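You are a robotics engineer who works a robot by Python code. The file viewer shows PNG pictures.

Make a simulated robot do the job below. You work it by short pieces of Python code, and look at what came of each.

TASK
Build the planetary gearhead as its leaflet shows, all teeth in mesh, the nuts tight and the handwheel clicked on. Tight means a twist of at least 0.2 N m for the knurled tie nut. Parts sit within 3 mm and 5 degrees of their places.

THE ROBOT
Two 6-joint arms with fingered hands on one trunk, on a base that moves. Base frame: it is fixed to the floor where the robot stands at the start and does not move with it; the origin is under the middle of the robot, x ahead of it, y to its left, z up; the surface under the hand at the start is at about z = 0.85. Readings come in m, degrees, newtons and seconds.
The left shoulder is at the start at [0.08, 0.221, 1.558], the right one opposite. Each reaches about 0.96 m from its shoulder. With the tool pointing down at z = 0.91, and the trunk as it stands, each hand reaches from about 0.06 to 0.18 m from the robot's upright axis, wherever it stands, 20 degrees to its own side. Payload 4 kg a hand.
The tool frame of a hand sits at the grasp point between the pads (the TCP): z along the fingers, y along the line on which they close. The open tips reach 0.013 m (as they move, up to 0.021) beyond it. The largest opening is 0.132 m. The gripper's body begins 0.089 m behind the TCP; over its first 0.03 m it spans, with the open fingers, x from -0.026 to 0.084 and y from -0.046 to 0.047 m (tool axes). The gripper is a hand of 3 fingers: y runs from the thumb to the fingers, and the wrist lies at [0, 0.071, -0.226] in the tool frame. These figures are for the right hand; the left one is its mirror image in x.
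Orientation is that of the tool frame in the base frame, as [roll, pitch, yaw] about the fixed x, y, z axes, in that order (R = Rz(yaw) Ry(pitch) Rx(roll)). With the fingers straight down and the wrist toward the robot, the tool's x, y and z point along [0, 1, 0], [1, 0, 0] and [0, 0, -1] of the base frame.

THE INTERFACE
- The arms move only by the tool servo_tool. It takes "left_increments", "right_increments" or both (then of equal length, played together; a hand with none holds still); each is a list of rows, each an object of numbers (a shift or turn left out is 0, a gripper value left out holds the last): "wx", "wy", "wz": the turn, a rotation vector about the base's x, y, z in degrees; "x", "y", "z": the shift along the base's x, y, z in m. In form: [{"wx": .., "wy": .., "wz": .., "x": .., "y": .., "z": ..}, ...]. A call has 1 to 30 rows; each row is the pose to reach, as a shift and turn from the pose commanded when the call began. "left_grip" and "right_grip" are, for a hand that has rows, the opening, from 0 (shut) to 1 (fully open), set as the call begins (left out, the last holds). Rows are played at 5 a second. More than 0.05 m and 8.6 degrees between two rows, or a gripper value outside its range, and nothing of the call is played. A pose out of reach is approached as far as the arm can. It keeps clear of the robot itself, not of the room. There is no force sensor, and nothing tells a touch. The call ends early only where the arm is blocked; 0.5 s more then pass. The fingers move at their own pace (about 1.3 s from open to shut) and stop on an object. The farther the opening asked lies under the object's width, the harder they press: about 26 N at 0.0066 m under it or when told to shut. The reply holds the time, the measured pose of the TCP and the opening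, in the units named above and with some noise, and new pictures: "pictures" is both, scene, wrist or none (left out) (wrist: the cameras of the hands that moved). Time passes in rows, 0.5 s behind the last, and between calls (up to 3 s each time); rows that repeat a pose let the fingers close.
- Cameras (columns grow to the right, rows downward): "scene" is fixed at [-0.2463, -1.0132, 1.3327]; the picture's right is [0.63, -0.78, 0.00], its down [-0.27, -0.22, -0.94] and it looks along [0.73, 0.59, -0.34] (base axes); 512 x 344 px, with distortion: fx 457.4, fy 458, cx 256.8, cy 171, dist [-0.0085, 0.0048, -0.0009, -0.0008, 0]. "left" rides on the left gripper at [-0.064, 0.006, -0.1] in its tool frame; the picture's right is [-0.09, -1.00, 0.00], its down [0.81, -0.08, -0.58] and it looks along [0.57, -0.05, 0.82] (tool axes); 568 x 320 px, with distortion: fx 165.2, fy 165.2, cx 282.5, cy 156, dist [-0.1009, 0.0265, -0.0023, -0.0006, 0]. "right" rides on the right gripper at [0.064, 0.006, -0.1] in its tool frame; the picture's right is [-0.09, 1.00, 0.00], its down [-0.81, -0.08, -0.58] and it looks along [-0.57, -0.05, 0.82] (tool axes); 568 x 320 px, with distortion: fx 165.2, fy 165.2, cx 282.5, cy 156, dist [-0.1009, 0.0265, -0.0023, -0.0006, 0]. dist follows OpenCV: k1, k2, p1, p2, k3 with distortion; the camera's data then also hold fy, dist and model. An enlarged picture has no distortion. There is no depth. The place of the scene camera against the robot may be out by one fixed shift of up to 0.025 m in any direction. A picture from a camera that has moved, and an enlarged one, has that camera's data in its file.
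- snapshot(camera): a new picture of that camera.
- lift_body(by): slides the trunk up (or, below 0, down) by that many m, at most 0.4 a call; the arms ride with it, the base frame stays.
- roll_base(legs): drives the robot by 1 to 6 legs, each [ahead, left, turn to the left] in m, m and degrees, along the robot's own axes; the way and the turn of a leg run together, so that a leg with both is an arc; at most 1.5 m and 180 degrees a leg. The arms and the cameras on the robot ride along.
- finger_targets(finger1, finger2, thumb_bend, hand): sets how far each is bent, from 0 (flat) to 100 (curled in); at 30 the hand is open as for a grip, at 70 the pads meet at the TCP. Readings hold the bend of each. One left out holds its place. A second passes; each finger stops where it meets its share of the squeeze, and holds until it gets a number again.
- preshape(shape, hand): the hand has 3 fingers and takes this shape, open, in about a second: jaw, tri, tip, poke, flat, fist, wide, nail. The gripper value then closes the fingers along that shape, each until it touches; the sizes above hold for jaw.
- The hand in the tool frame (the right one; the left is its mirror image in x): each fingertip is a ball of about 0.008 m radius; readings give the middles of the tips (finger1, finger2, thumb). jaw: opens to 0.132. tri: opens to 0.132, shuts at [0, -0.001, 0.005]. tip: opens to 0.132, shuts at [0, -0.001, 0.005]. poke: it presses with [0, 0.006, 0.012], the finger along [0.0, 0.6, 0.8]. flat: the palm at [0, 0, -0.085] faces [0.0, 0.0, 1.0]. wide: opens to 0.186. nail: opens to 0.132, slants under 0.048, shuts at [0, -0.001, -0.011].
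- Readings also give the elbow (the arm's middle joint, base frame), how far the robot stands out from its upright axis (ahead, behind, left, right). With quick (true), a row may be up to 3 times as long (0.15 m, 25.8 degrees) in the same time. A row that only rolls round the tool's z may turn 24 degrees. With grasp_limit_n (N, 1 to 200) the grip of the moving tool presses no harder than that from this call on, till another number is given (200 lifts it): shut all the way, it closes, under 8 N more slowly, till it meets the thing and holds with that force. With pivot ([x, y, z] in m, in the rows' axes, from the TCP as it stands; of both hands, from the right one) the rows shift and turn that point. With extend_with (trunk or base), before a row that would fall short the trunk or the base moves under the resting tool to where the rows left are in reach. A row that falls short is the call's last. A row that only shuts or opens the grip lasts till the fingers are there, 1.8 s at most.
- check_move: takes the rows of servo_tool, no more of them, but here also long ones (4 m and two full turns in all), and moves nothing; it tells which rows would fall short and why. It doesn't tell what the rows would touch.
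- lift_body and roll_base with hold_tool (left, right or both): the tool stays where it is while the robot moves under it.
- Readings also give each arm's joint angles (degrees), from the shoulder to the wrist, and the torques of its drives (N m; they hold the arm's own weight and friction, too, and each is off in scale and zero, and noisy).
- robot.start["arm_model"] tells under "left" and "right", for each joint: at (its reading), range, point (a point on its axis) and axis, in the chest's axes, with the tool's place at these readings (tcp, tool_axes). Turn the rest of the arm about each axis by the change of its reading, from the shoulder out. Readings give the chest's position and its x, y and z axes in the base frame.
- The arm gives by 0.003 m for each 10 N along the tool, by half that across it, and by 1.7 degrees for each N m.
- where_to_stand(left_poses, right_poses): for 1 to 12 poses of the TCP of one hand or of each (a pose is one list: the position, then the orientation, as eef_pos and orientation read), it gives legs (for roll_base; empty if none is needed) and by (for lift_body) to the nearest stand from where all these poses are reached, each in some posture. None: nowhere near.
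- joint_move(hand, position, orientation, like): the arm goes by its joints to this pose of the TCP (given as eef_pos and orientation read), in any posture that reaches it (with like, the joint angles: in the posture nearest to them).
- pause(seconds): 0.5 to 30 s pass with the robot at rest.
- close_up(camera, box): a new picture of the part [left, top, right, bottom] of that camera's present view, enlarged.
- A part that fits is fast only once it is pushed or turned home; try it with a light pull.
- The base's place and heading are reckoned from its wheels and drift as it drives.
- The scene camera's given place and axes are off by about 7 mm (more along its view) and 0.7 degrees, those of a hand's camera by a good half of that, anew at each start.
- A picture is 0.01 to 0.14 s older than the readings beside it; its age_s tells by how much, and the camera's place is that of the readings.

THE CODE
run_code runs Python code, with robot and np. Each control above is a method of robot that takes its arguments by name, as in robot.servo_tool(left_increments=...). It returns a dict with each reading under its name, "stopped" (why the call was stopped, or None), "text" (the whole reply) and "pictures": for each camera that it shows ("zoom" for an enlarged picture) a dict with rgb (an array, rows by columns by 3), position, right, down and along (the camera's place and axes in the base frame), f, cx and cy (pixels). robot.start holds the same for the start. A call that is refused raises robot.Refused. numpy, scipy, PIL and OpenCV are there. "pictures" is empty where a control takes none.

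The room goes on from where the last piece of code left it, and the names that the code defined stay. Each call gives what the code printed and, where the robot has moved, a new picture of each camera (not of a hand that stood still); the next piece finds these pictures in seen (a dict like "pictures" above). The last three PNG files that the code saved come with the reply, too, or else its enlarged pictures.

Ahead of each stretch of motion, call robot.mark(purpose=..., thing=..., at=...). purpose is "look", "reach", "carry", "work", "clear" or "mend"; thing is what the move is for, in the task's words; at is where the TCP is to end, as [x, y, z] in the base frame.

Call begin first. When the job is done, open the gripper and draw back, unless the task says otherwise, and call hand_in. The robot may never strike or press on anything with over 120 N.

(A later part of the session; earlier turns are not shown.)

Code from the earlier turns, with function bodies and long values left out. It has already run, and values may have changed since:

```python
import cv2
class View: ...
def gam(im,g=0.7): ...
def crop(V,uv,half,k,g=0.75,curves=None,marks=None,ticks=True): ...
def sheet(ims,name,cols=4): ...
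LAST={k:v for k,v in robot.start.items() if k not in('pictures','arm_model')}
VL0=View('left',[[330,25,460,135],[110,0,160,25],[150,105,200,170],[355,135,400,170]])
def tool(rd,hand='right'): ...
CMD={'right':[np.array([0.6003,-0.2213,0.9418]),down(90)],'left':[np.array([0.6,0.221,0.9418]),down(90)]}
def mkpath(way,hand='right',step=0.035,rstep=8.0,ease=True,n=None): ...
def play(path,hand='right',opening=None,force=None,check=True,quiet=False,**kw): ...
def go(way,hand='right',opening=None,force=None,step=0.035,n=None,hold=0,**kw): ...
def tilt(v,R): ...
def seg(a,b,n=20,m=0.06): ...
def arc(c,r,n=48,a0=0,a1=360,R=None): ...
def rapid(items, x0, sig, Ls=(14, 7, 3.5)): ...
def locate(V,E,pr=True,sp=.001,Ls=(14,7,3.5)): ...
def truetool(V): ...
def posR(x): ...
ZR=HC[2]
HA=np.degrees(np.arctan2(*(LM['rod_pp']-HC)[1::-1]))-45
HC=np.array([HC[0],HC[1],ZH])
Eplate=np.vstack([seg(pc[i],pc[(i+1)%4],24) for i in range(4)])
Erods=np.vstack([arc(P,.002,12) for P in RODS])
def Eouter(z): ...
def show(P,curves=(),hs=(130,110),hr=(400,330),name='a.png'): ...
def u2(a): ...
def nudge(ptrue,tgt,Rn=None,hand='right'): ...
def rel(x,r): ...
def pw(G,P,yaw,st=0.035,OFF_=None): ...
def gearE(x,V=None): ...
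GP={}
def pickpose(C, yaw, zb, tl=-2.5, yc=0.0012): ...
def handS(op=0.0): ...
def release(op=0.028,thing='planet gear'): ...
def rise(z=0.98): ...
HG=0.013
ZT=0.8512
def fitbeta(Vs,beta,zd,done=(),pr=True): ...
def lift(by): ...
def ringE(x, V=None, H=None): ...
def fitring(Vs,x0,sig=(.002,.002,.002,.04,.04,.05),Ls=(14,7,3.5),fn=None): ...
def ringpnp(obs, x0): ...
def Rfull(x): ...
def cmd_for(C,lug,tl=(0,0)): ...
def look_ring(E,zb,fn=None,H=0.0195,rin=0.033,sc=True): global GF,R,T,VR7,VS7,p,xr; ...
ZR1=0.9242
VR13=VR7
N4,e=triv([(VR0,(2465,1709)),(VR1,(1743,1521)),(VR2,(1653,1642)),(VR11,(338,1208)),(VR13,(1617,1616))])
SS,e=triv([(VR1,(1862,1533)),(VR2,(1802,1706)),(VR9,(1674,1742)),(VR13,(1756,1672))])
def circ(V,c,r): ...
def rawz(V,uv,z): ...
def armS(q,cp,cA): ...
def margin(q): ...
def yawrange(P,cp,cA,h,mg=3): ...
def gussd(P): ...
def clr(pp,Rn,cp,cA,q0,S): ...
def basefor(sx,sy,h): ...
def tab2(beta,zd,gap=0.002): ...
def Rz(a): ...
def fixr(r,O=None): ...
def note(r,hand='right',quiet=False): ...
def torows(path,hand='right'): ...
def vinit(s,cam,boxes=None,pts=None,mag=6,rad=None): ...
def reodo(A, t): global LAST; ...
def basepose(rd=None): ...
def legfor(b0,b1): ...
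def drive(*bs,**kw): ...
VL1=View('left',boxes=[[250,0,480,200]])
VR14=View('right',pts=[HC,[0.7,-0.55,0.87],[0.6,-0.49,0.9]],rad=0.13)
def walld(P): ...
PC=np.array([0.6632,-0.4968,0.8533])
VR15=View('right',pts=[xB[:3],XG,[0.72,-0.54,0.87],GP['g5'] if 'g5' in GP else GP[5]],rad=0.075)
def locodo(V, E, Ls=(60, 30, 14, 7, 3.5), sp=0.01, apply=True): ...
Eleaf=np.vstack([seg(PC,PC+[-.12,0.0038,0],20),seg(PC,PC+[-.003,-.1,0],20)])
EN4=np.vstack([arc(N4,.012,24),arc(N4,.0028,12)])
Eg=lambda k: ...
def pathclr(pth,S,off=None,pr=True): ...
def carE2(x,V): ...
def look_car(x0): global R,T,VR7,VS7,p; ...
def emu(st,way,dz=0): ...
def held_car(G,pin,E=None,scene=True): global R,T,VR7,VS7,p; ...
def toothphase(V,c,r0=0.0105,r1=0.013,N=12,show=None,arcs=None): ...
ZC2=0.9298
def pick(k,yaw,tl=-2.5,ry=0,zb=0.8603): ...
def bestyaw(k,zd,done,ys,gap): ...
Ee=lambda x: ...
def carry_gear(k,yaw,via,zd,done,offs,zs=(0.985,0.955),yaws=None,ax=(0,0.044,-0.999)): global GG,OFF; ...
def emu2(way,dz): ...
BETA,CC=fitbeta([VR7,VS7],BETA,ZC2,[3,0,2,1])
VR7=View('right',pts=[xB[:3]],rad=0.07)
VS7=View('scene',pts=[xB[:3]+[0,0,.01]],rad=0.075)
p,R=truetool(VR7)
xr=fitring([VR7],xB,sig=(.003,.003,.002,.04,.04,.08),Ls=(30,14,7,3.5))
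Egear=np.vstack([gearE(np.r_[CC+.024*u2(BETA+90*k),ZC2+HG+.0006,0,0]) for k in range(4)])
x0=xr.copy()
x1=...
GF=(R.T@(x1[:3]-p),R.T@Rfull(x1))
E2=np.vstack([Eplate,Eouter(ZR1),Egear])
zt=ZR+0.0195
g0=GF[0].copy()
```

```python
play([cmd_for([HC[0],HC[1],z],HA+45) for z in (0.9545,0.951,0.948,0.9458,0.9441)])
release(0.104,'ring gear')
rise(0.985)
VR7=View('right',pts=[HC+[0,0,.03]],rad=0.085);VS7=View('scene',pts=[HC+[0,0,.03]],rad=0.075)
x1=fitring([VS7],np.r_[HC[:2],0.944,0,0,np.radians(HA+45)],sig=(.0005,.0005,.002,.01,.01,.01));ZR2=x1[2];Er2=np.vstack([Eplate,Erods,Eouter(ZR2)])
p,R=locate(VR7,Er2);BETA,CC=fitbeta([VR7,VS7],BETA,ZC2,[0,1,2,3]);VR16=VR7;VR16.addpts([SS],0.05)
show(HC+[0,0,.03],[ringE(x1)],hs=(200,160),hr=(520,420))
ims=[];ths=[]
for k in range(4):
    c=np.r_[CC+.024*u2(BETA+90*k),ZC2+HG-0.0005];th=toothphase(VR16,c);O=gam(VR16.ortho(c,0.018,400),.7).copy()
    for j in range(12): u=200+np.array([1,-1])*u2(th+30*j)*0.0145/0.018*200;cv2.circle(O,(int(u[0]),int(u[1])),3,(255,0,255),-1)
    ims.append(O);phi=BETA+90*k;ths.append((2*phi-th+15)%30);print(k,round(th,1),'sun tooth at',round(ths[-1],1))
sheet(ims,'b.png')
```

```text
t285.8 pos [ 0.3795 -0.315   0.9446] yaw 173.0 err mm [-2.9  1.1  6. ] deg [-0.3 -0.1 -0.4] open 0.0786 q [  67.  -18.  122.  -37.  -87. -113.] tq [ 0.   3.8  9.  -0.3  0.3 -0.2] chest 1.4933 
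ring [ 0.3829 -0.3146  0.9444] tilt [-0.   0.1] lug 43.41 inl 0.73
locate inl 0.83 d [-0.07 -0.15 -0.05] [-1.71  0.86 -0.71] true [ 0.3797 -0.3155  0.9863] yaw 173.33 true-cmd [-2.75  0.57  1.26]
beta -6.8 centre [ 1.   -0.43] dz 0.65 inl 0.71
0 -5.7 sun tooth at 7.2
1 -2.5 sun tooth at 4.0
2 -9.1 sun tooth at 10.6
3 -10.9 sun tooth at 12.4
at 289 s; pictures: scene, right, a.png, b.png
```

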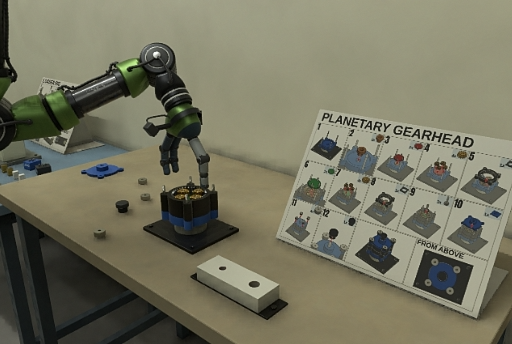

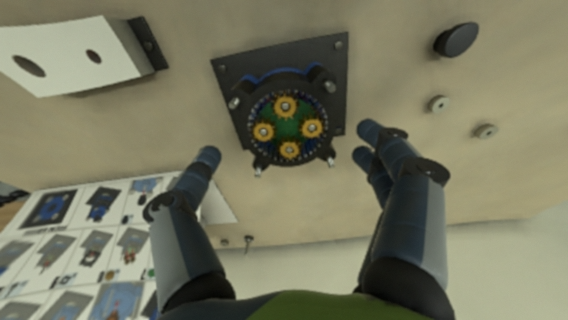

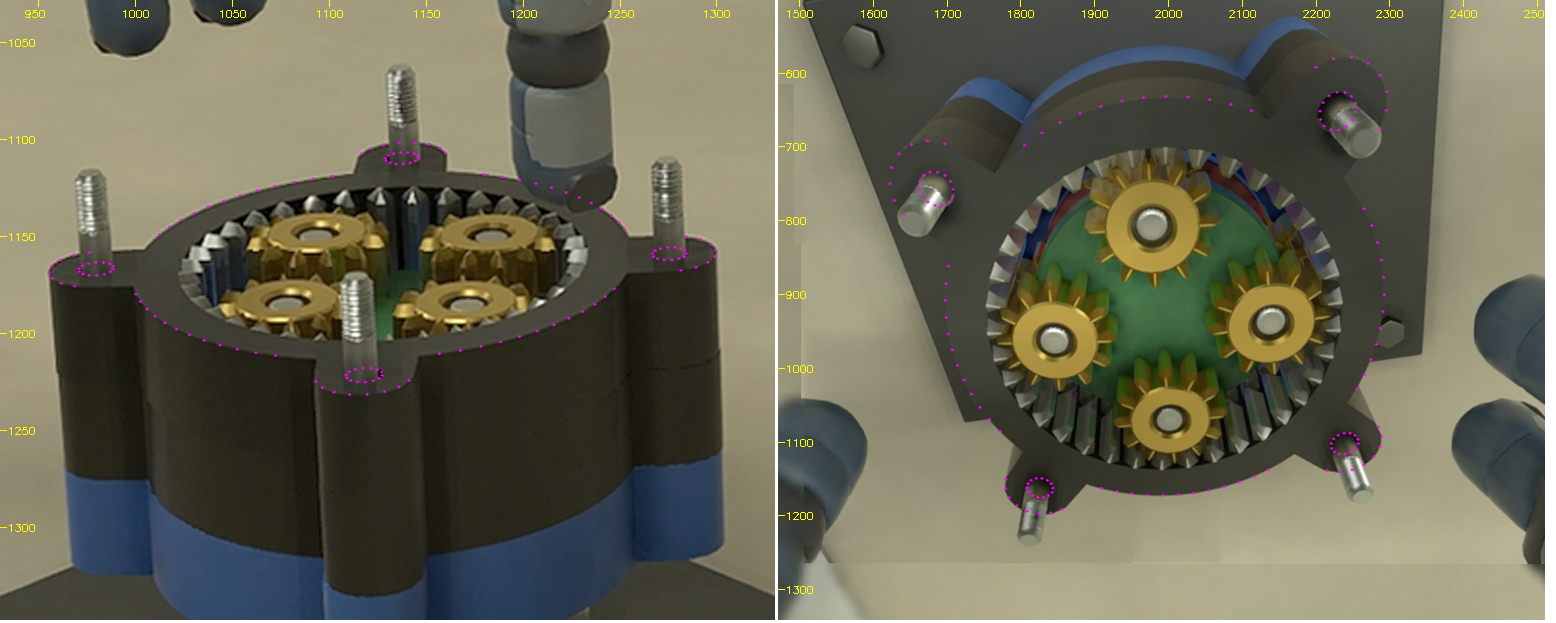

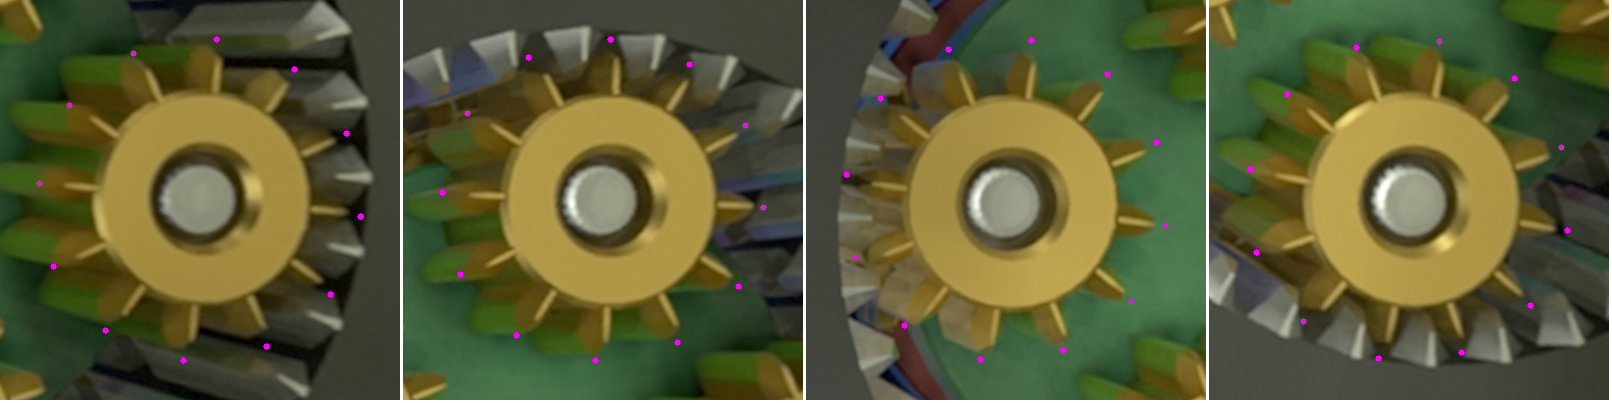

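```python
def sunE(x,V,L=0.037,top=True):
    # x: centre of the gear's top face, tilts
    Rb=posR(x);c=x[:3];a=Rb[:,2];t=V.pose()[1];v=t-c;v-=a*(v@a);az=np.degrees(np.arctan2(v[1],v[0]));s=np.cross(a,v/np.linalg.norm(v))*.004
    E=[arc(c,.0093,30,az-125,az+125,R=Rb),seg(c+s,c+s+a*(L-.001),14),seg(c-s,c-s+a*(L-.001),14)]
    if top: E.append(arc(c+a*L,.003,12,R=Rb))
    return np.vstack(E)
Vs=[VR15,VR14,VR13,VR16]
x,fr,sd=rapid([(V,(lambda x,V=V:(sunE(np.r_[x[:3],0,0],V,x[3]),None))) for V in Vs],np.r_[SS[:2],0.8645,0.0375],[.002]*4);print(x,fr,sd);xS=np.r_[x[:3],0,0];LS=x[3]
sheet([crop(V,V.proj(xS[:3]+[0,0,.012])[0],(110,110),2,curves=[sunE(xS,V,LS)[:,:3]]) for V in Vs],'a.png')
GP['sun']=xS[:3].copy();OFF=np.array([-0.002,-0.001,0.001]);YS=214
pp,Rn=pickpose(xS[:3],YS,0.8815);pp=pp-OFF+[0,0,0.08]
W=[((0.50,-0.345,0.99),188),((0.69,-0.41,0.975),206),(pp+[0,0.022,0.002],Rn,.025),(pp,Rn,.012)]
pth=mkpath(W);o=pathclr(pth,handS(7))
cp,cA=np.array(LAST['chest position']),LAST['chest axes'];print(clr(pp+OFF-[0,0,0.101],Rn,cp-[0,0,.08],cA,[69,50,0,30,-30,-40,-130],handS(7)))
```

```text
[ 0.7469 -0.4977  0.8646  0.0386] 0.5928571428571429 [0.0002 0.0002 0.0002 0.0002]
[[ 402 -320  987  176  183  387   66  -14  126  -36  -93 -119    0]
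 [ 436 -328  989  180  155  357   65   -9  122  -36  -93 -122    0]
 [ 469 -336  990  184  126  324   64   -4  117  -35  -91 -125    0]
 [ 501 -345  990  188  100  290   63    0  113  -33  -90 -128    0]
 [ 535 -355  989  191   77  255   63    5  107  -32  -87 -130    0]
 [ 571 -365  987  194   63  218   63   10  100  -31  -85 -131    0]
 [ 606 -375  984  197   63  182   62   15   93  -30  -81 -132    0]
 [ 640 -386  981  200   54  147   62   20   86  -29  -78 -133    0]
 [ 669 -398  977  203   50  117   63   24   78  -28  -74 -135    0]
 [ 693 -412  975  206   33   92   63   28   71  -27  -69 -137    0]
 [ 715 -429  972  208   25   68   64   34   62  -25  -65 -138    0]
 [ 735 -449  969  211   34   47   66   39   52  -24  -60 -140    0]
 [ 747 -467  967  213   47   32   67   45   41  -22  -55 -142    0]
 [ 750 -482  965  214   51   28   68   48   35  -22  -51 -143    0]
 [ 750 -493  964  214   52   28   69   51   30  -22  -49 -143    0]
 [ 750 -498  964  214   52   28   70   52   28  -22  -48 -143    0]]
(array([  69.5994,   57.8646,    0.    ,   12.1233,  -26.2677,  -38.2377, -137.2422]), np.float64(0.15822747553023225), np.float64(0.03966899034363088), np.float64(0.029367394519512126))
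at 289 s; pictures: a.png
```

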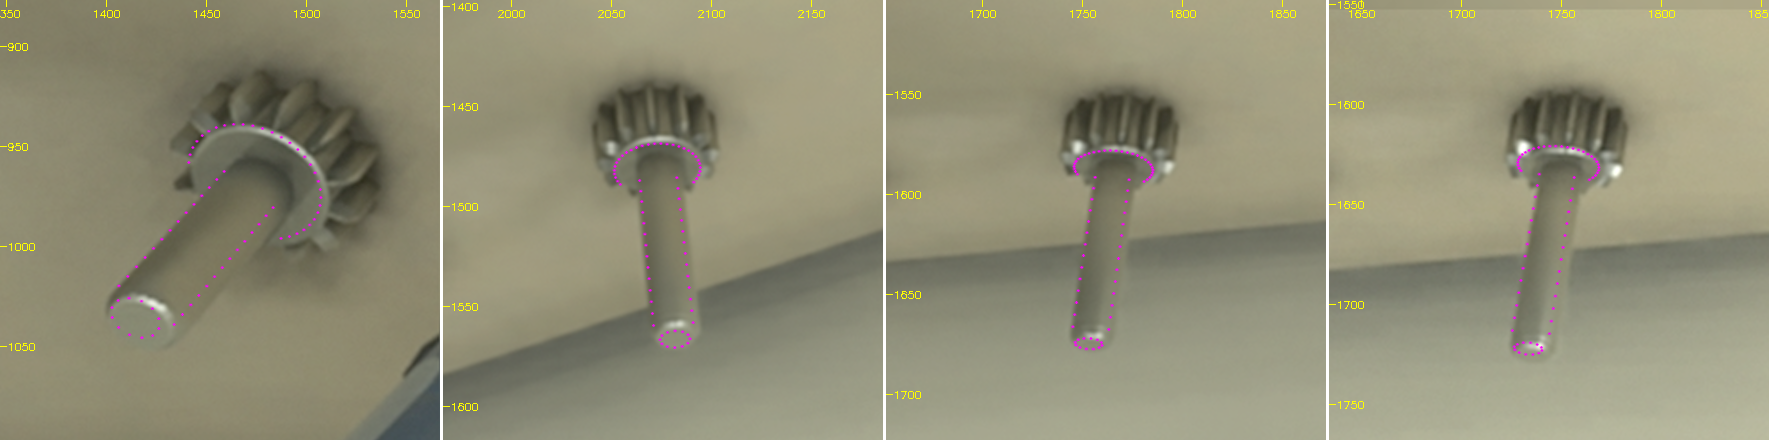

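```python
def sunE(x,V,L=0.0386,r=.005,top=True):
    Rb=posR(x);c=x[:3];a=Rb[:,2];t=V.pose()[1];v=t-c;v-=a*(v@a);az=np.degrees(np.arctan2(v[1],v[0]));s=np.cross(a,v/np.linalg.norm(v))*r
    E=[arc(c,.0093,30,az-115,az+115,R=Rb),seg(c+s,c+s+a*(L-.001),14),seg(c-s,c-s+a*(L-.001),14)]
    if top: E.append(arc(c+a*L,r-.001,12,R=Rb))
    return np.vstack(E)
x,fr,sd=rapid([(V,(lambda x,V=V:(sunE(np.r_[x[:3],0,0],V,x[3],x[4]),None))) for V in Vs],np.r_[0.7472,-0.4973,0.8646,0.0386,0.0048],[.002]*4+[.001]);print(x,fr,sd);xS=np.r_[x[:3],0,0];LS=x[3];RS=x[4]
sheet([crop(V,V.proj(xS[:3]+[0,0,.016])[0],(75,75),3,curves=[sunE(xS,V,LS,RS)[:,:3]]) for V in Vs],'a.png')
GP['sun']=xS[:3].copy();pp,Rn=pickpose(xS[:3],YS,0.8815);pp=pp-OFF+[0,0,0.10]
W=[((0.50,-0.34,0.992),188),((0.70,-0.40,0.988),206),(pp+[0,0.03,0.001],Rn,.025),(pp,Rn,.012)]
pth=mkpath(W);o=pathclr(pth,handS(7),pr=False);print(o[:,4].round(0),o[-1])
print([clr(pp+OFF-[0,0,z+d],Rn,cp-[0,0,z],cA,[69,50,0,30,-30,-40,-130],handS(7))[1:] for z,d in ((0.03,0),(0.1,0),(0.1,0.021))],clr(pp+OFF-[0,0,.121],Rn,cp-[0,0,.1],cA,[69,50,0,30,-30,-40,-130],handS(7))[0])
```

```text
[ 0.7473 -0.497   0.8641  0.039   0.0049] 0.775 [0.0002 0.0001 0.0002 0.0002 0.0001]
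[184. 157. 131. 106.  85.  71.  70.  65.  64.  49.  35.  29.  37.  43.  44.  44.  44.] [ 750.0605 -497.1239  984.0442  214.       44.3132   27.4249   69.5058   49.732    35.5662  -20.2707  -52.6654 -145.7032    0.    ]
[(np.float64(1.328925605184036e-13), np.float64(0.057798746948966515), np.float64(0.027424875757975843)), (np.float64(8.523184986741933e-14), np.float64(0.040495125465355726), np.float64(0.02742487575797673)), (np.float64(1.3347859926406043e-13), np.float64(0.04154880725748592), np.float64(0.027425362777608688))] [  69.5104   52.0398    0.       27.4784  -22.0211  -47.2721 -142.9859]
at 289 s; pictures: a.png
```

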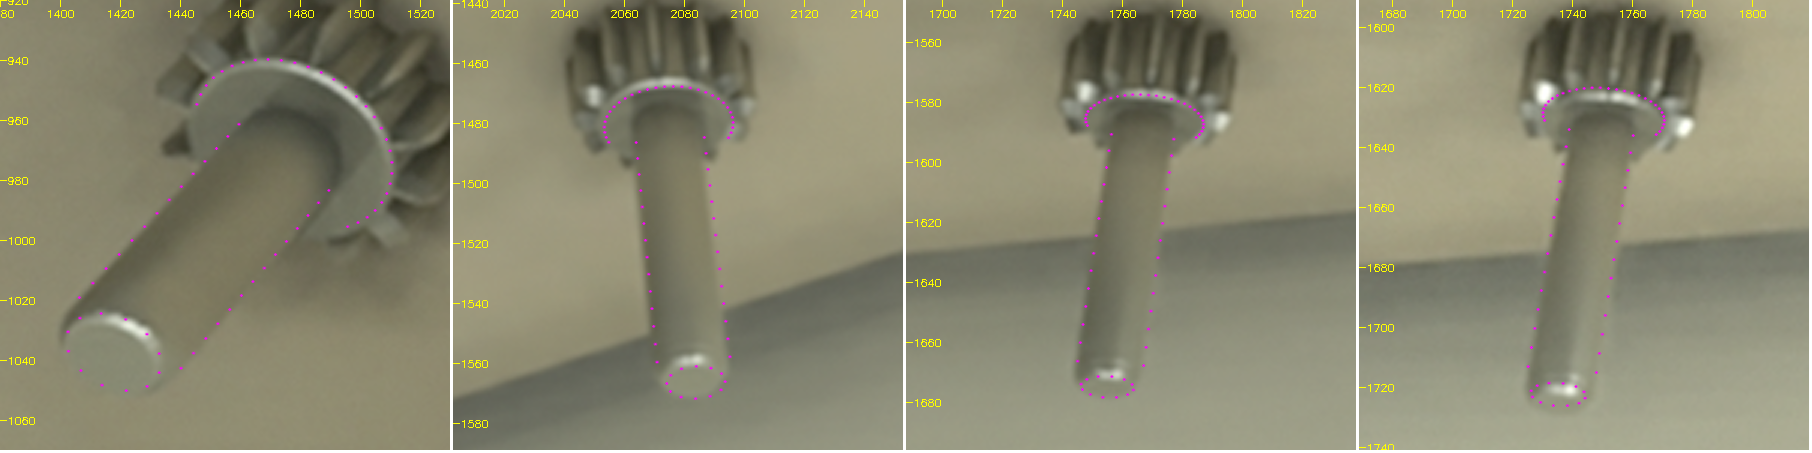

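```python
robot.mark(purpose='reach',thing='sun shaft',at=[float(xS[0]),float(xS[1]),0.865])
play(pth,opening=0.036)
VR7=View('right',pts=[xS[:3]+[0,0,.015],N4,PC],rad=0.04);ES=np.vstack([sunE(xS,VR7,LS,RS),EN4,Eleaf]);p,R=locate(VR7,ES,Ls=(24,14,7,3.5),sp=.002)
print('sun - tcp',(xS[:3]-p)*1e3)
sheet([crop(VR7,VR7.proj(xS[:3])[0]+[-200,0],(600,350),.9,curves=[ES[:,:3]])],'a.png')
```

```text
t293.4 pos [ 0.7478 -0.4972  0.986 ] yaw 213.9 err mm [-2.3 -0.1  2. ] deg [-0.2 -0.2 -0.1] open 0.0363 q [  70.   48.   40.  -20.  -54. -147.] tq [-0.2 17.9 10.5 -0.  -0.1 -0.2] chest 1.4931 
locate inl 0.58 d [-0.07 -0.07  0.2 ] [-0.97  0.97 -0.35] true [ 0.7461 -0.4964  0.9851] yaw 214.13 true-cmd [-3.92  0.73  1.01]
sun - tcp [   1.1633   -0.6058 -120.9074]
at 293 s; pictures: scene, right, a.png
```

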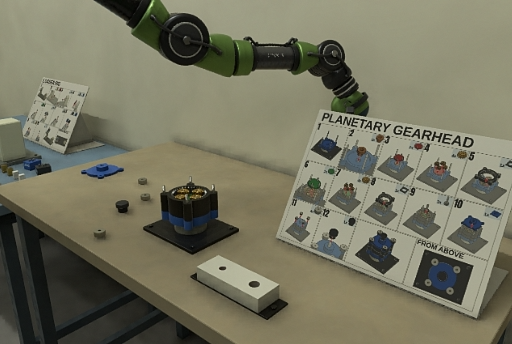

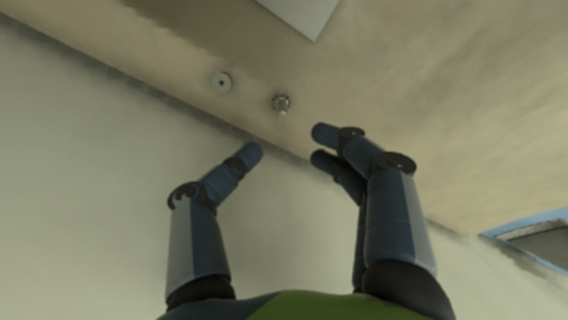

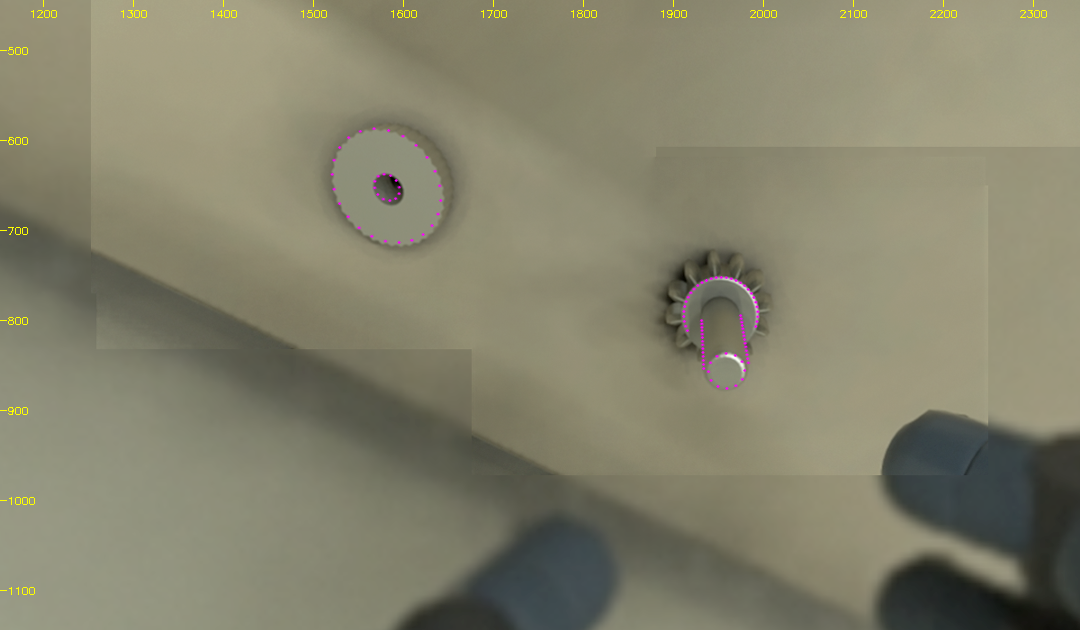

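```python
lift(-0.10)
VR7=View('right',pts=[xS[:3]+[0,0,.015],N4],rad=0.035);ES=np.vstack([sunE(xS,VR7,LS,RS),EN4]);p,R=locate(VR7,ES,Ls=(24,14,7,3.5),sp=.0015);T=p+np.array(LAST['right_fingertips'])@R.T
print('sun in tool',R.T@(xS[:3]-p)*1e3,(T[:,2]-ZT)*1e3)
th=toothphase(VR7,xS[:3]-[0,0,.001]);print('phase',th)
tp=np.array([np.r_[xS[:2]+0.0145*u2(th+30*j),xS[2]-.001] for j in range(12)])
sheet([crop(VR7,VR7.proj(xS[:3])[0]+[-100,0],(450,300),1.1,curves=[ES[:,:3],tp])],'a.png')
```

```text
t295.2 pos [ 0.7472 -0.4966  0.8872] yaw 213.9 err mm [-2.9  0.5  3.2] deg [-0.2 -0.2 -0.1] open 0.0363 q [  70.   48.   40.  -20.  -55. -147.] tq [ 0.9 17.4 10.3 -0.3 -0.  -0.2] chest 1.3921 
lifted -0.1
locate inl 0.52 d [ 0.04  0.02 -0.04] [-0.61 -0.03 -0.46] true [ 0.7463 -0.4961  0.8865] yaw 213.79 true-cmd [-3.77  1.01  2.48]
sun in tool [-0.4471 -2.1286 22.3061] [30.8109 31.1539 30.6913]
phase 4.458731084158862
at 295 s; pictures: scene, right, left, a.png
```

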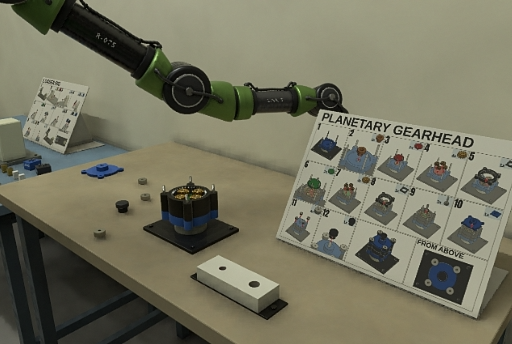

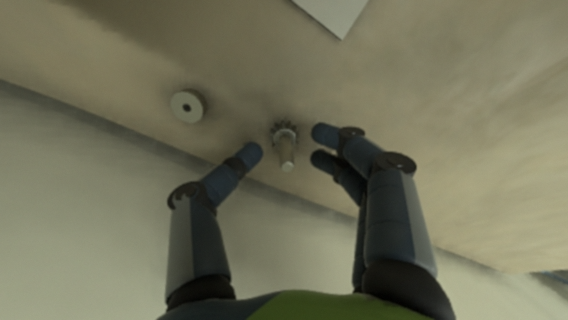

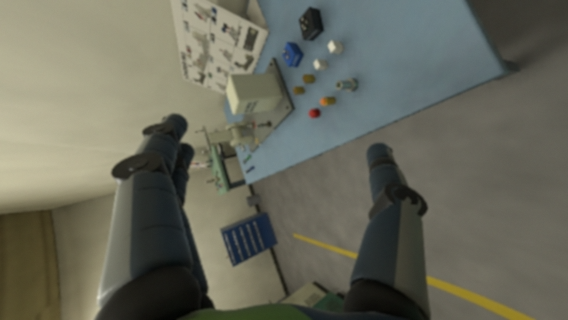

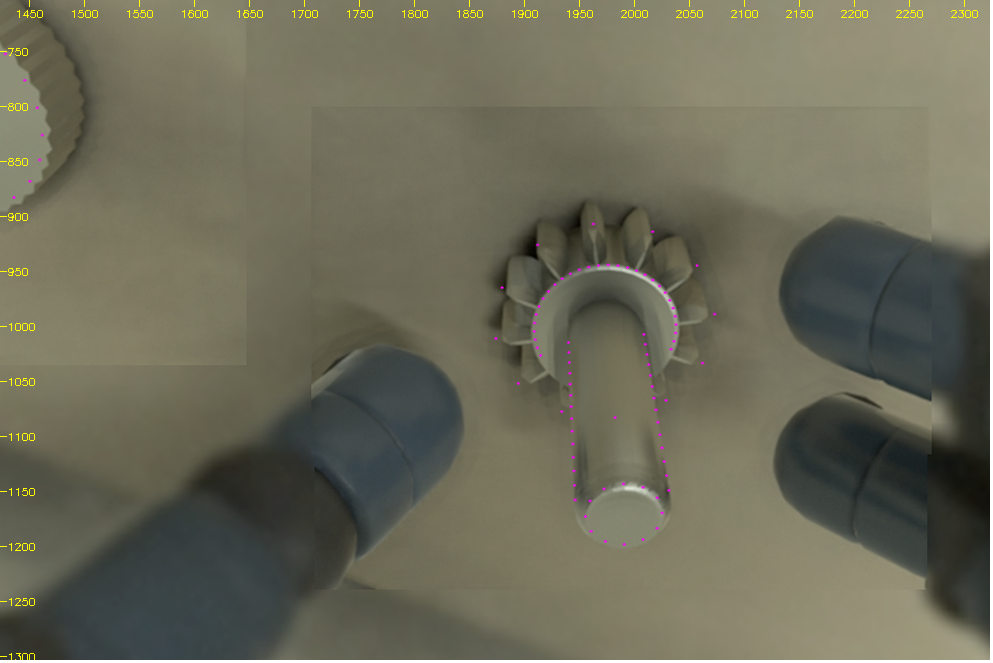

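```python
pp,Rn=pickpose(xS[:3],YS,0.8603,-2.5,yc=0.0006);w=nudge(p,pp,Rn)
go([(w[0]+[0,0,0.009],Rn),(w[0],Rn,0.004)],step=0.006)
go([(CMD['right'][0],None)],opening=0.0,force=9,n=1);print(LAST['right_fingertips'],LAST['right_bend'])
def held_sun(G,E=None,scene=True,pts=()):
    global VR7,VS7,p,R,T
    p0,R0=tool(LAST,'right');c=p0+R0@G[0]
    VR7=View('right',pts=[c+[0,0,.015]]+list(pts),rad=0.035)
    if E is not None:
        if not len(pts): VR7.addpts([HC+[0,0,.03]],0.085)
        locate(VR7,E)
    p,R=truetool(VR7);T=p+np.array(LAST['right_fingertips'])@R.T;a=R@G[1];Vs=[VR7]
    x,fr,sd=rapid([(V,(lambda x,V=V:(sunE(x,V,LS,RS),None))) for V in Vs],np.r_[p+R@G[0],-a[1],a[0]],[.002,.002,.002,.06,.06],Ls=(24,14,7,3.5))
    if scene:
        VS7=View('scene',pts=[c+[0,0,.005]],rad=0.05);x,fr,sd=rapid([(V,(lambda x,V=V:(sunE(x,V,LS,RS),None))) for V in (VR7,VS7)],x,[.002,.002,.002,.06,.06],Ls=(7,3.5))
    print('sun',x[:3],np.degrees(x[3:]).round(1),round(fr,2));return x,rel(x,13.7)
GS=(np.array([0,0.0002,0.0]),np.array([0,0.044,-0.999]))
xs,GS=held_sun(GS,EN4,False,[N4]);th=toothphase(VR7,xs[:3]-[0,0,.001]);print('phase',th)
sheet([crop(VR7,VR7.proj(xs[:3])[0]+[0,60],(330,260),1.3,curves=[sunE(xs,VR7,LS,RS)[:,:3]])],'a.png')
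```

```text
t297.3 pos [ 0.7497 -0.4978  0.8651] yaw 213.9 err mm [-1.8  0.9  3.7] deg [-0.4 -0.1 -0.1] open 0.0364 q [  70.   50.   32.  -22.  -49. -144.] tq [ 0.  15.2  9.6 -0.1 -0.2 -0.2] chest 1.3921 
t298.8 pos [ 0.7497 -0.4986  0.8642] yaw 213.9 err mm [-1.8  0.1  2.8] deg [-0.4 -0.1 -0.1] open 0.0216 q [  70.   50.   32.  -22.  -49. -144.] tq [ 0.4 15.3  9.   0.1 -0.4 -0.3] chest 1.3921 
[[0.0123, 0.0159, 0.0046], [-0.0121, 0.0168, 0.0047], [-0.0004, -0.02, 0.0036]] [65.0, 65.0, 62.0]
locate inl 0.39 d [-0.01  0.04 -0.02] [-0.99 -0.7  -0.77] true [ 0.7486 -0.4985  0.8627] yaw 213.88 true-cmd [-2.85  0.12  1.31]
sun [ 0.7476 -0.4994  0.8644] [-0.  -0.1] 0.71
in tool [ 1.38 -0.1  -1.67] [ 0.006  0.036 -0.999] tips radial/above [(5.9, -5.6), (8.1, -5.8), (6.1, -6.0)]
phase 2.4955778316539003
at 299 s; pictures: scene, right, a.png
```

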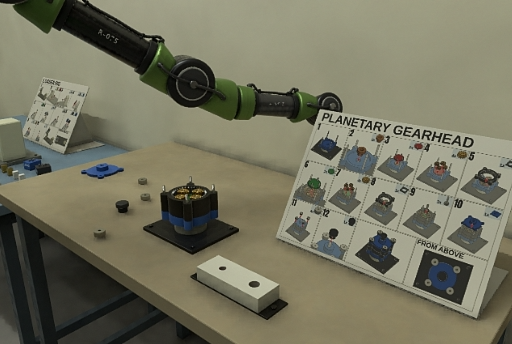

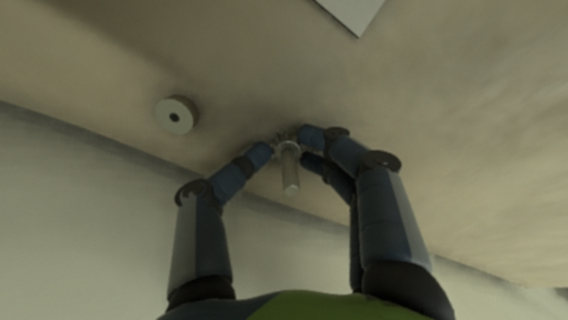

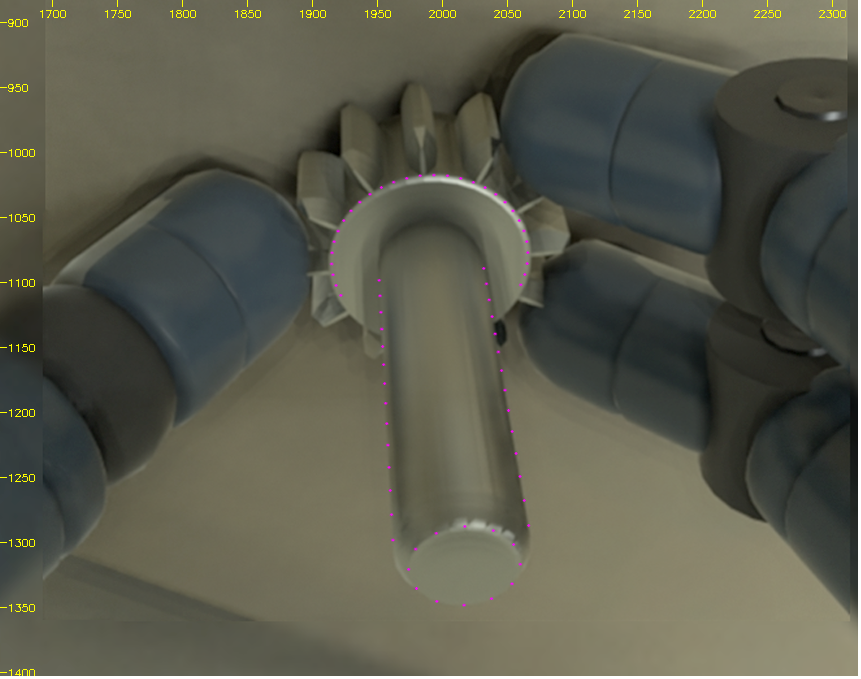

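```python
robot.mark(purpose='carry',thing='sun shaft',at=[float(HC[0]),float(HC[1]),0.957])
c,Rc=CMD['right'];lift(0.19)
OFF=np.array([-0.0035,0.0005,0.0022]);G0=(np.array([0.0008,0,-0.0003]),np.array([0.003,0.04,-0.999]));c,Rc=CMD['right']
W=[(c+[-0.006,0.04,-0.002],Rc,.025),pw(G0,[0.69,-0.40,1.04],206),pw(G0,[0.48,-0.332,1.0],194),pw(G0,[CC[0]+.002,CC[1],0.985],190,.025),pw(G0,[CC[0],CC[1],0.972],190,.012),pw(G0,[CC[0],CC[1],0.9615],190,.006)]
pth=mkpath(W);o=pathclr(pth,handS(0),pr=False);print(o[:,4].round(0),o[:,6:12].min(0),o[:,6:12].max(0));assert o[:,4].min()>20
play(pth)
xs,GS=held_sun(G0,Er2);th=toothphase(VR7,xs[:3]-[0,0,.001]);print('phase',th,'bottom-CC',((xs[:3]-posR(xs)[:,2]*HG)-np.r_[CC,ZC2+HG+.0006])*1e3,LAST['right_opening'])
tp=np.array([np.r_[xs[:2]+0.0145*u2(th+30*j),xs[2]-.001] for j in range(12)])
show(xs[:3]+[0,0,.003],[sunE(xs,VR7,LS,RS),tp],hs=(150,120),hr=(440,350))
```

```text
t301.6 pos [ 0.7496 -0.4971  1.0536] yaw 214.0 err mm [-1.9  1.6  2.2] deg [-0.3  0.1  0. ] open 0.022 q [  70.   50.   32.  -21.  -49. -144.] tq [-0.4 17.4 11.2 -0.2 -0.1 -0.2] chest 1.5818 
lifted 0.19
[ 54.  49.  38.  45.  64.  69.  72.  79.  92. 110. 128. 149. 170. 184. 186. 182. 180. 179.] [  62.0917  -19.0299   35.1845  -30.8659  -76.7701 -143.508 ] [  69.0196   48.1345  114.9864  -21.5255  -51.1134 -123.7233]
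t306.2 pos [ 0.3873 -0.3138  0.963 ] yaw 190.2 err mm [-1.   1.8  4. ] deg [-0.3 -0.   0.2] open 0.022 q [  70.  -19.  111.  -31.  -69. -124.] tq [ 1.2  3.5 10.7 -0.2 -0.3 -0.2] chest 1.581 
locate inl 0.32 d [-0.04 -0.03 -0.12] [-0.06  0.36 -0.4 ] true [ 0.388  -0.3141  0.961 ] yaw 189.96 true-cmd [-0.37  1.53  2.01]
sun [ 0.386  -0.3145  0.9642] [-0.8 -1.4] 0.54
in tool [ 2.05  0.04 -3.19] [ 0.026  0.049 -0.998] tips radial/above [(5.6, -6.7), (8.4, -7.4), (6.1, -7.8)]
phase 7.865713293661023 bottom-CC [2.2415 0.5941 7.8144] 0.022
at 306 s; pictures: scene, right, left, a.png
```

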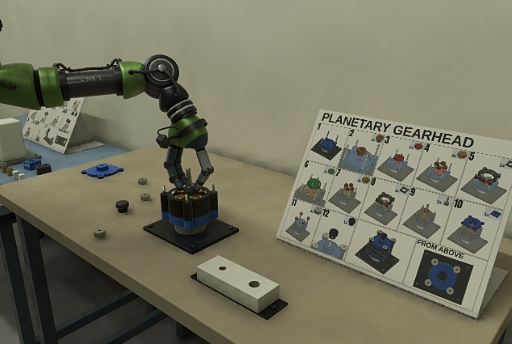

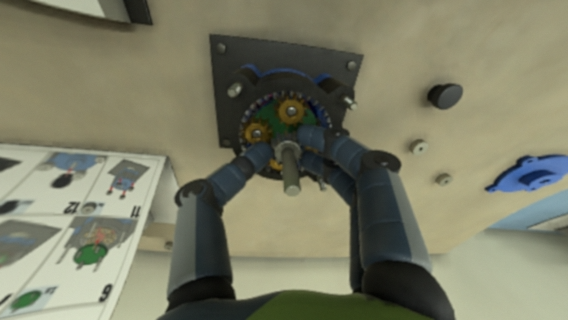

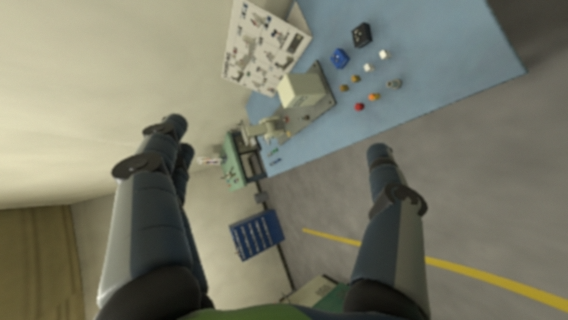

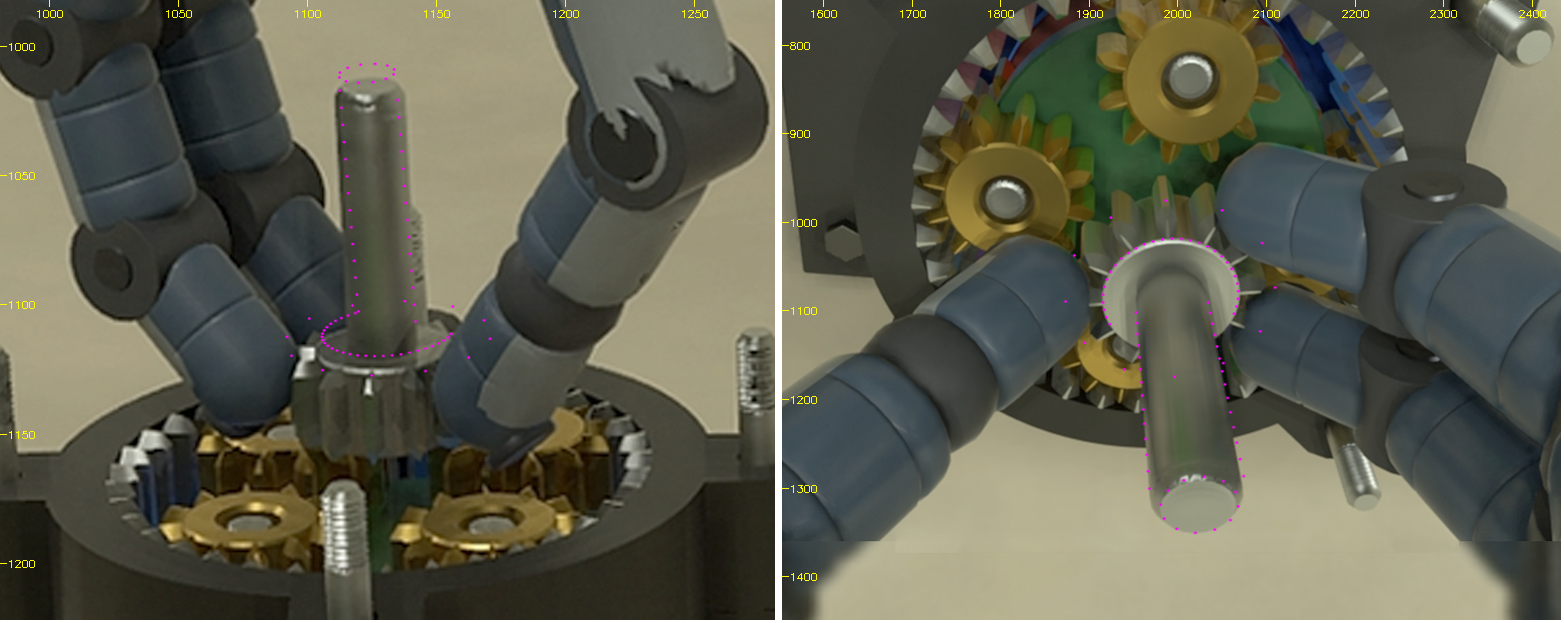

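```python
Eg2=lambda ks:np.vstack([gearE(np.r_[CC+.024*u2(BETA+90*k),ZC2+HG+.0006,0,0]) for k in ks])
VR7=View('right',pts=[HC+[0,0,.03]],rad=0.085);VR7.addpts([xs[:3]+[0,0,.03]],0.02)
p,R=locate(VR7,np.vstack([Er2,Eg2([2,3]),Eg2([2,3])]),Ls=(24,14,7,3.5),sp=.002);T=p+np.array(LAST['right_fingertips'])@R.T
def fitsun(x0,Ls=(14,7,3.5)):
    x,fr,sd=rapid([(V,(lambda x,V=V:(sunE(x,V,LS,RS),None))) for V in (VR7,VS7)],x0,[.002,.002,.002,.06,.06],Ls=Ls);print('sun',x[:3],np.degrees(x[3:]).round(1),round(fr,2));return x
xs=fitsun(np.r_[p+R@[0.0003,0,-0.0005],0,0]);GS=rel(xs,13.7)
th=toothphase(VR7,xs[:3]-[0,0,.001]);print('phase',th,'bottom-CC',((xs[:3]-posR(xs)[:,2]*HG)-np.r_[CC,ZC2+HG+.0006])*1e3)
tp=np.array([np.r_[xs[:2]+0.0145*u2(th+30*j),xs[2]-.001] for j in range(12)])
show(xs[:3]+[0,0,.003],[sunE(xs,VR7,LS,RS),tp,Eg2([2,3]),Erods],hs=(150,120),hr=(480,380))
```

```text
locate inl 0.69 d [ 0.09 -0.12 -0.16] [-3.05  0.01  0.03] true [ 0.3851 -0.3142  0.9616] yaw 189.92 true-cmd [-3.2   1.36  2.56]
sun [ 0.3846 -0.3146  0.9621] [-1.2  1.2] 0.66
in tool [ 0.63 -0.2  -0.51] [-0.023  0.05  -0.998] tips radial/above [(6.3, -4.6), (7.8, -4.1), (5.9, -5.1)]
phase 6.893441615357973 bottom-CC [0.2282 0.4134 5.6743]
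at 306 s; pictures: a.png
```

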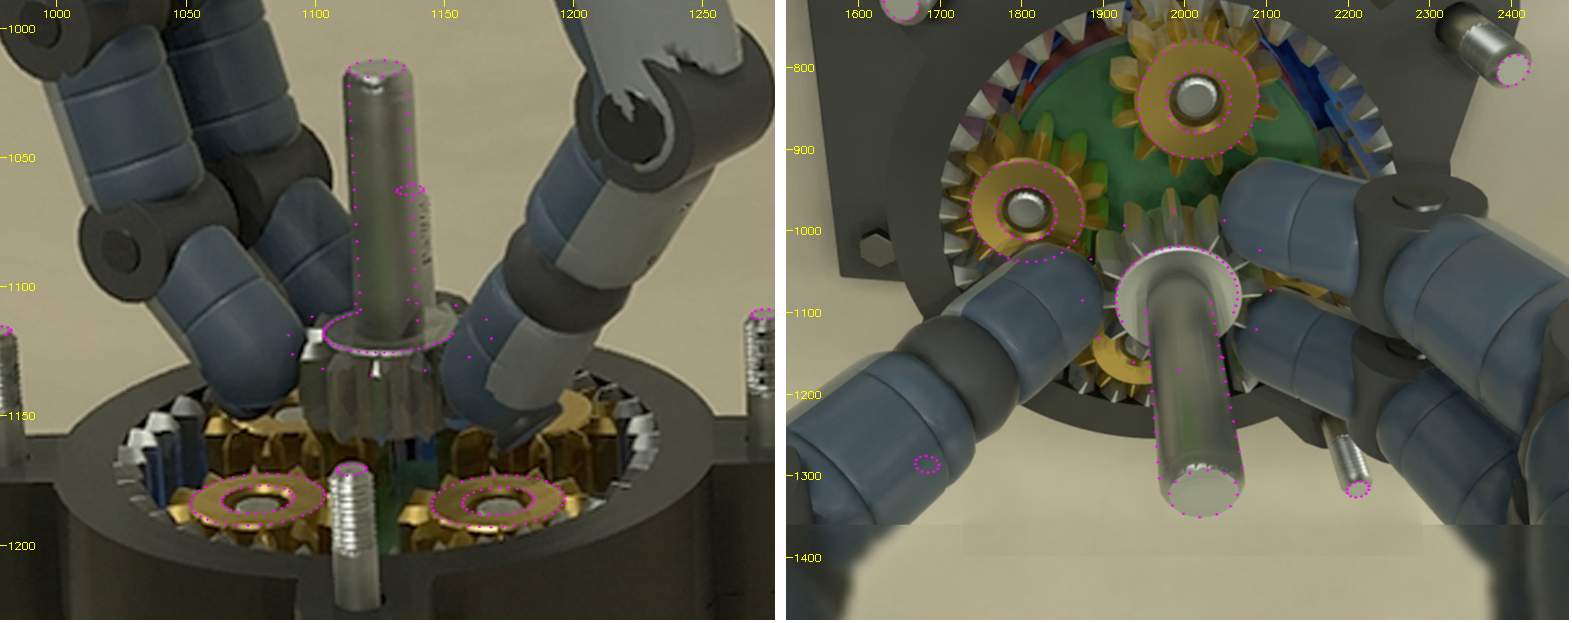

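```python
c,Rc=CMD['right'];Rn=tilt([0.6,-0.6,1.2],Rc);d=np.array([-0.0003,-0.0004,0])
play([(c+d+[0,0,z],Rn) for z in (-0.002,-0.004,-0.0055)])
release(0.032,'sun shaft')
VR7=View('right',pts=[HC+[0,0,.03]],rad=0.085);VR7.addpts([HC+[0,0,.08]],0.02);VS7=View('scene',pts=[HC+[0,0,.05]],rad=0.055)
p,R=locate(VR7,np.vstack([Er2,Eg2([2,3]),Eg2([2,3])]),Ls=(24,14,7,3.5),sp=.002)
xs=fitsun(np.r_[CC,ZC2+HG+.0006,0,0])
show(xs[:3]+[0,0,.012],[sunE(xs,VR7,LS,RS)],hs=(150,120),hr=(480,380))
```

```text
t307.1 pos [ 0.3861 -0.3141  0.9561] yaw 191.1 err mm [-1.9  1.9  2.6] deg [-0.3 -0.1 -0.1] open 0.022 q [  71.  -19.  111.  -29.  -67. -126.] tq [ 0.5  3.   9.8 -0.3 -0.1 -0.1] chest 1.581 
locate inl 0.72 d [-0.   -0.05  0.  ] [-1.58 -0.33  0.87] true [ 0.385  -0.315   0.9566] yaw 190.97 true-cmd [-3.04  1.02  3.09]
sun [ 0.3839 -0.3159  0.9436] [-0.7  0.7] 0.72
at 308 s; pictures: scene, right, a.png
```

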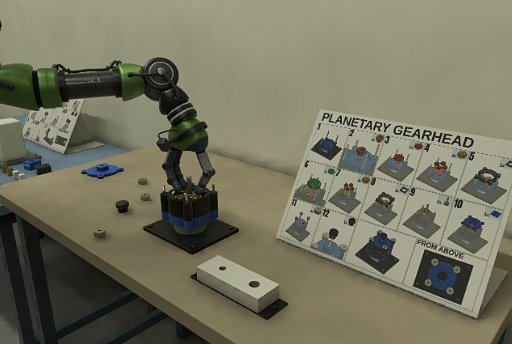

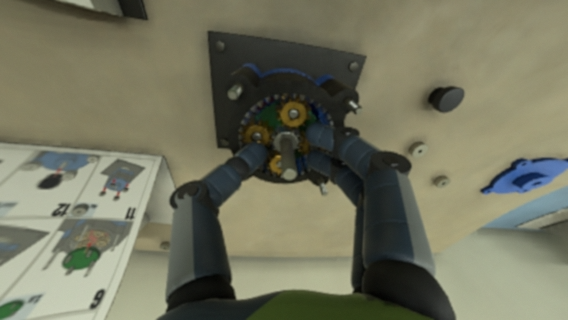

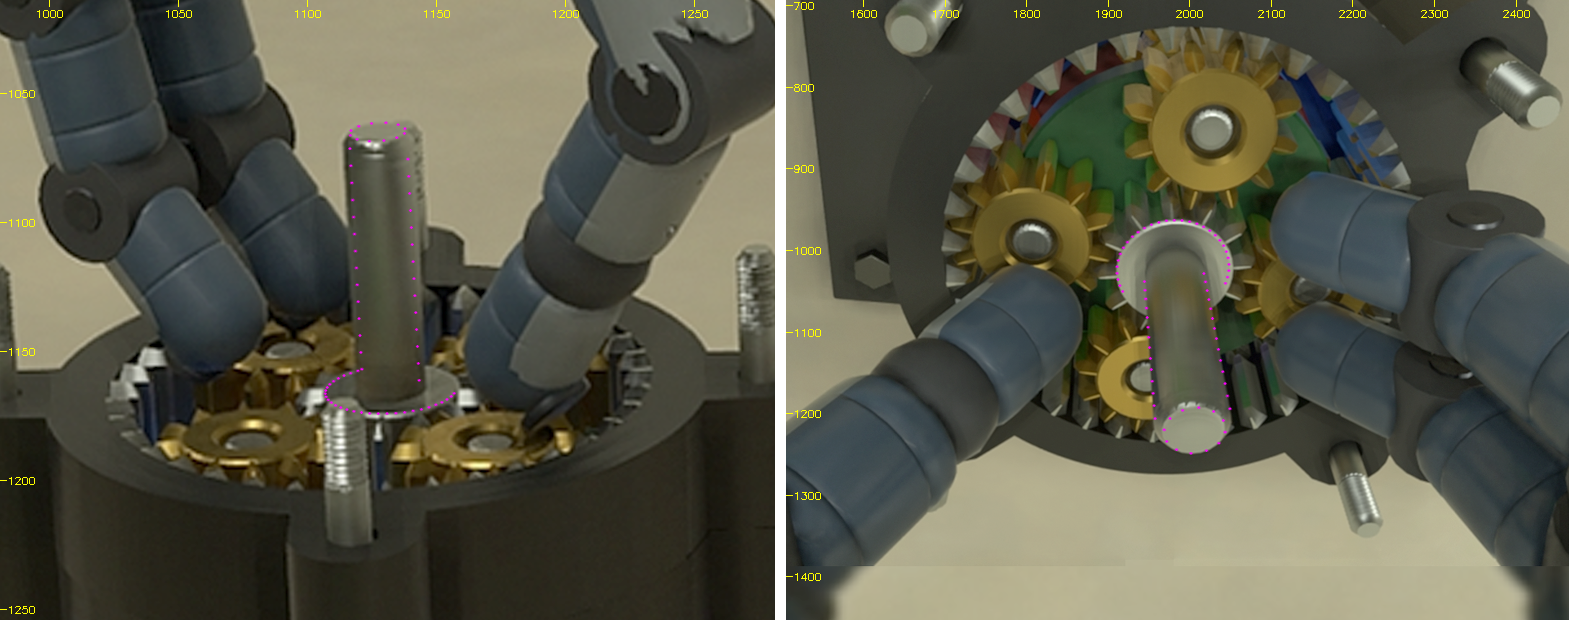

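```python
VS10=View('scene',pts=[[0.475,0.18,0.86],[0.33,-0.11,0.86],[0.23,-0.185,0.86],[0.425,-0.095,.86],[0.5,0.005,.86]],rad=0.06)
VR17=VR7;VR17.addpts([[0.475,0.18,0.86]],0.07);VR17.addpts([[0.33,-0.11,0.86],[0.425,-0.095,.86],[0.5,0.005,.86]],0.025)
VR16.addpts
cc=np.array([0.475,0.18,0.86])
sheet([crop(VS10,VS10.proj(cc)[0],(150,90),3),crop(VR17,VR17.proj(cc)[0],(450,270),1),crop(VL0,VL0.proj(cc)[0],(450,270),1),crop(VL1,VL1.proj(cc)[0],(450,270),1)],'a.png',2)
```

```text
at 308 s; pictures: a.png
```

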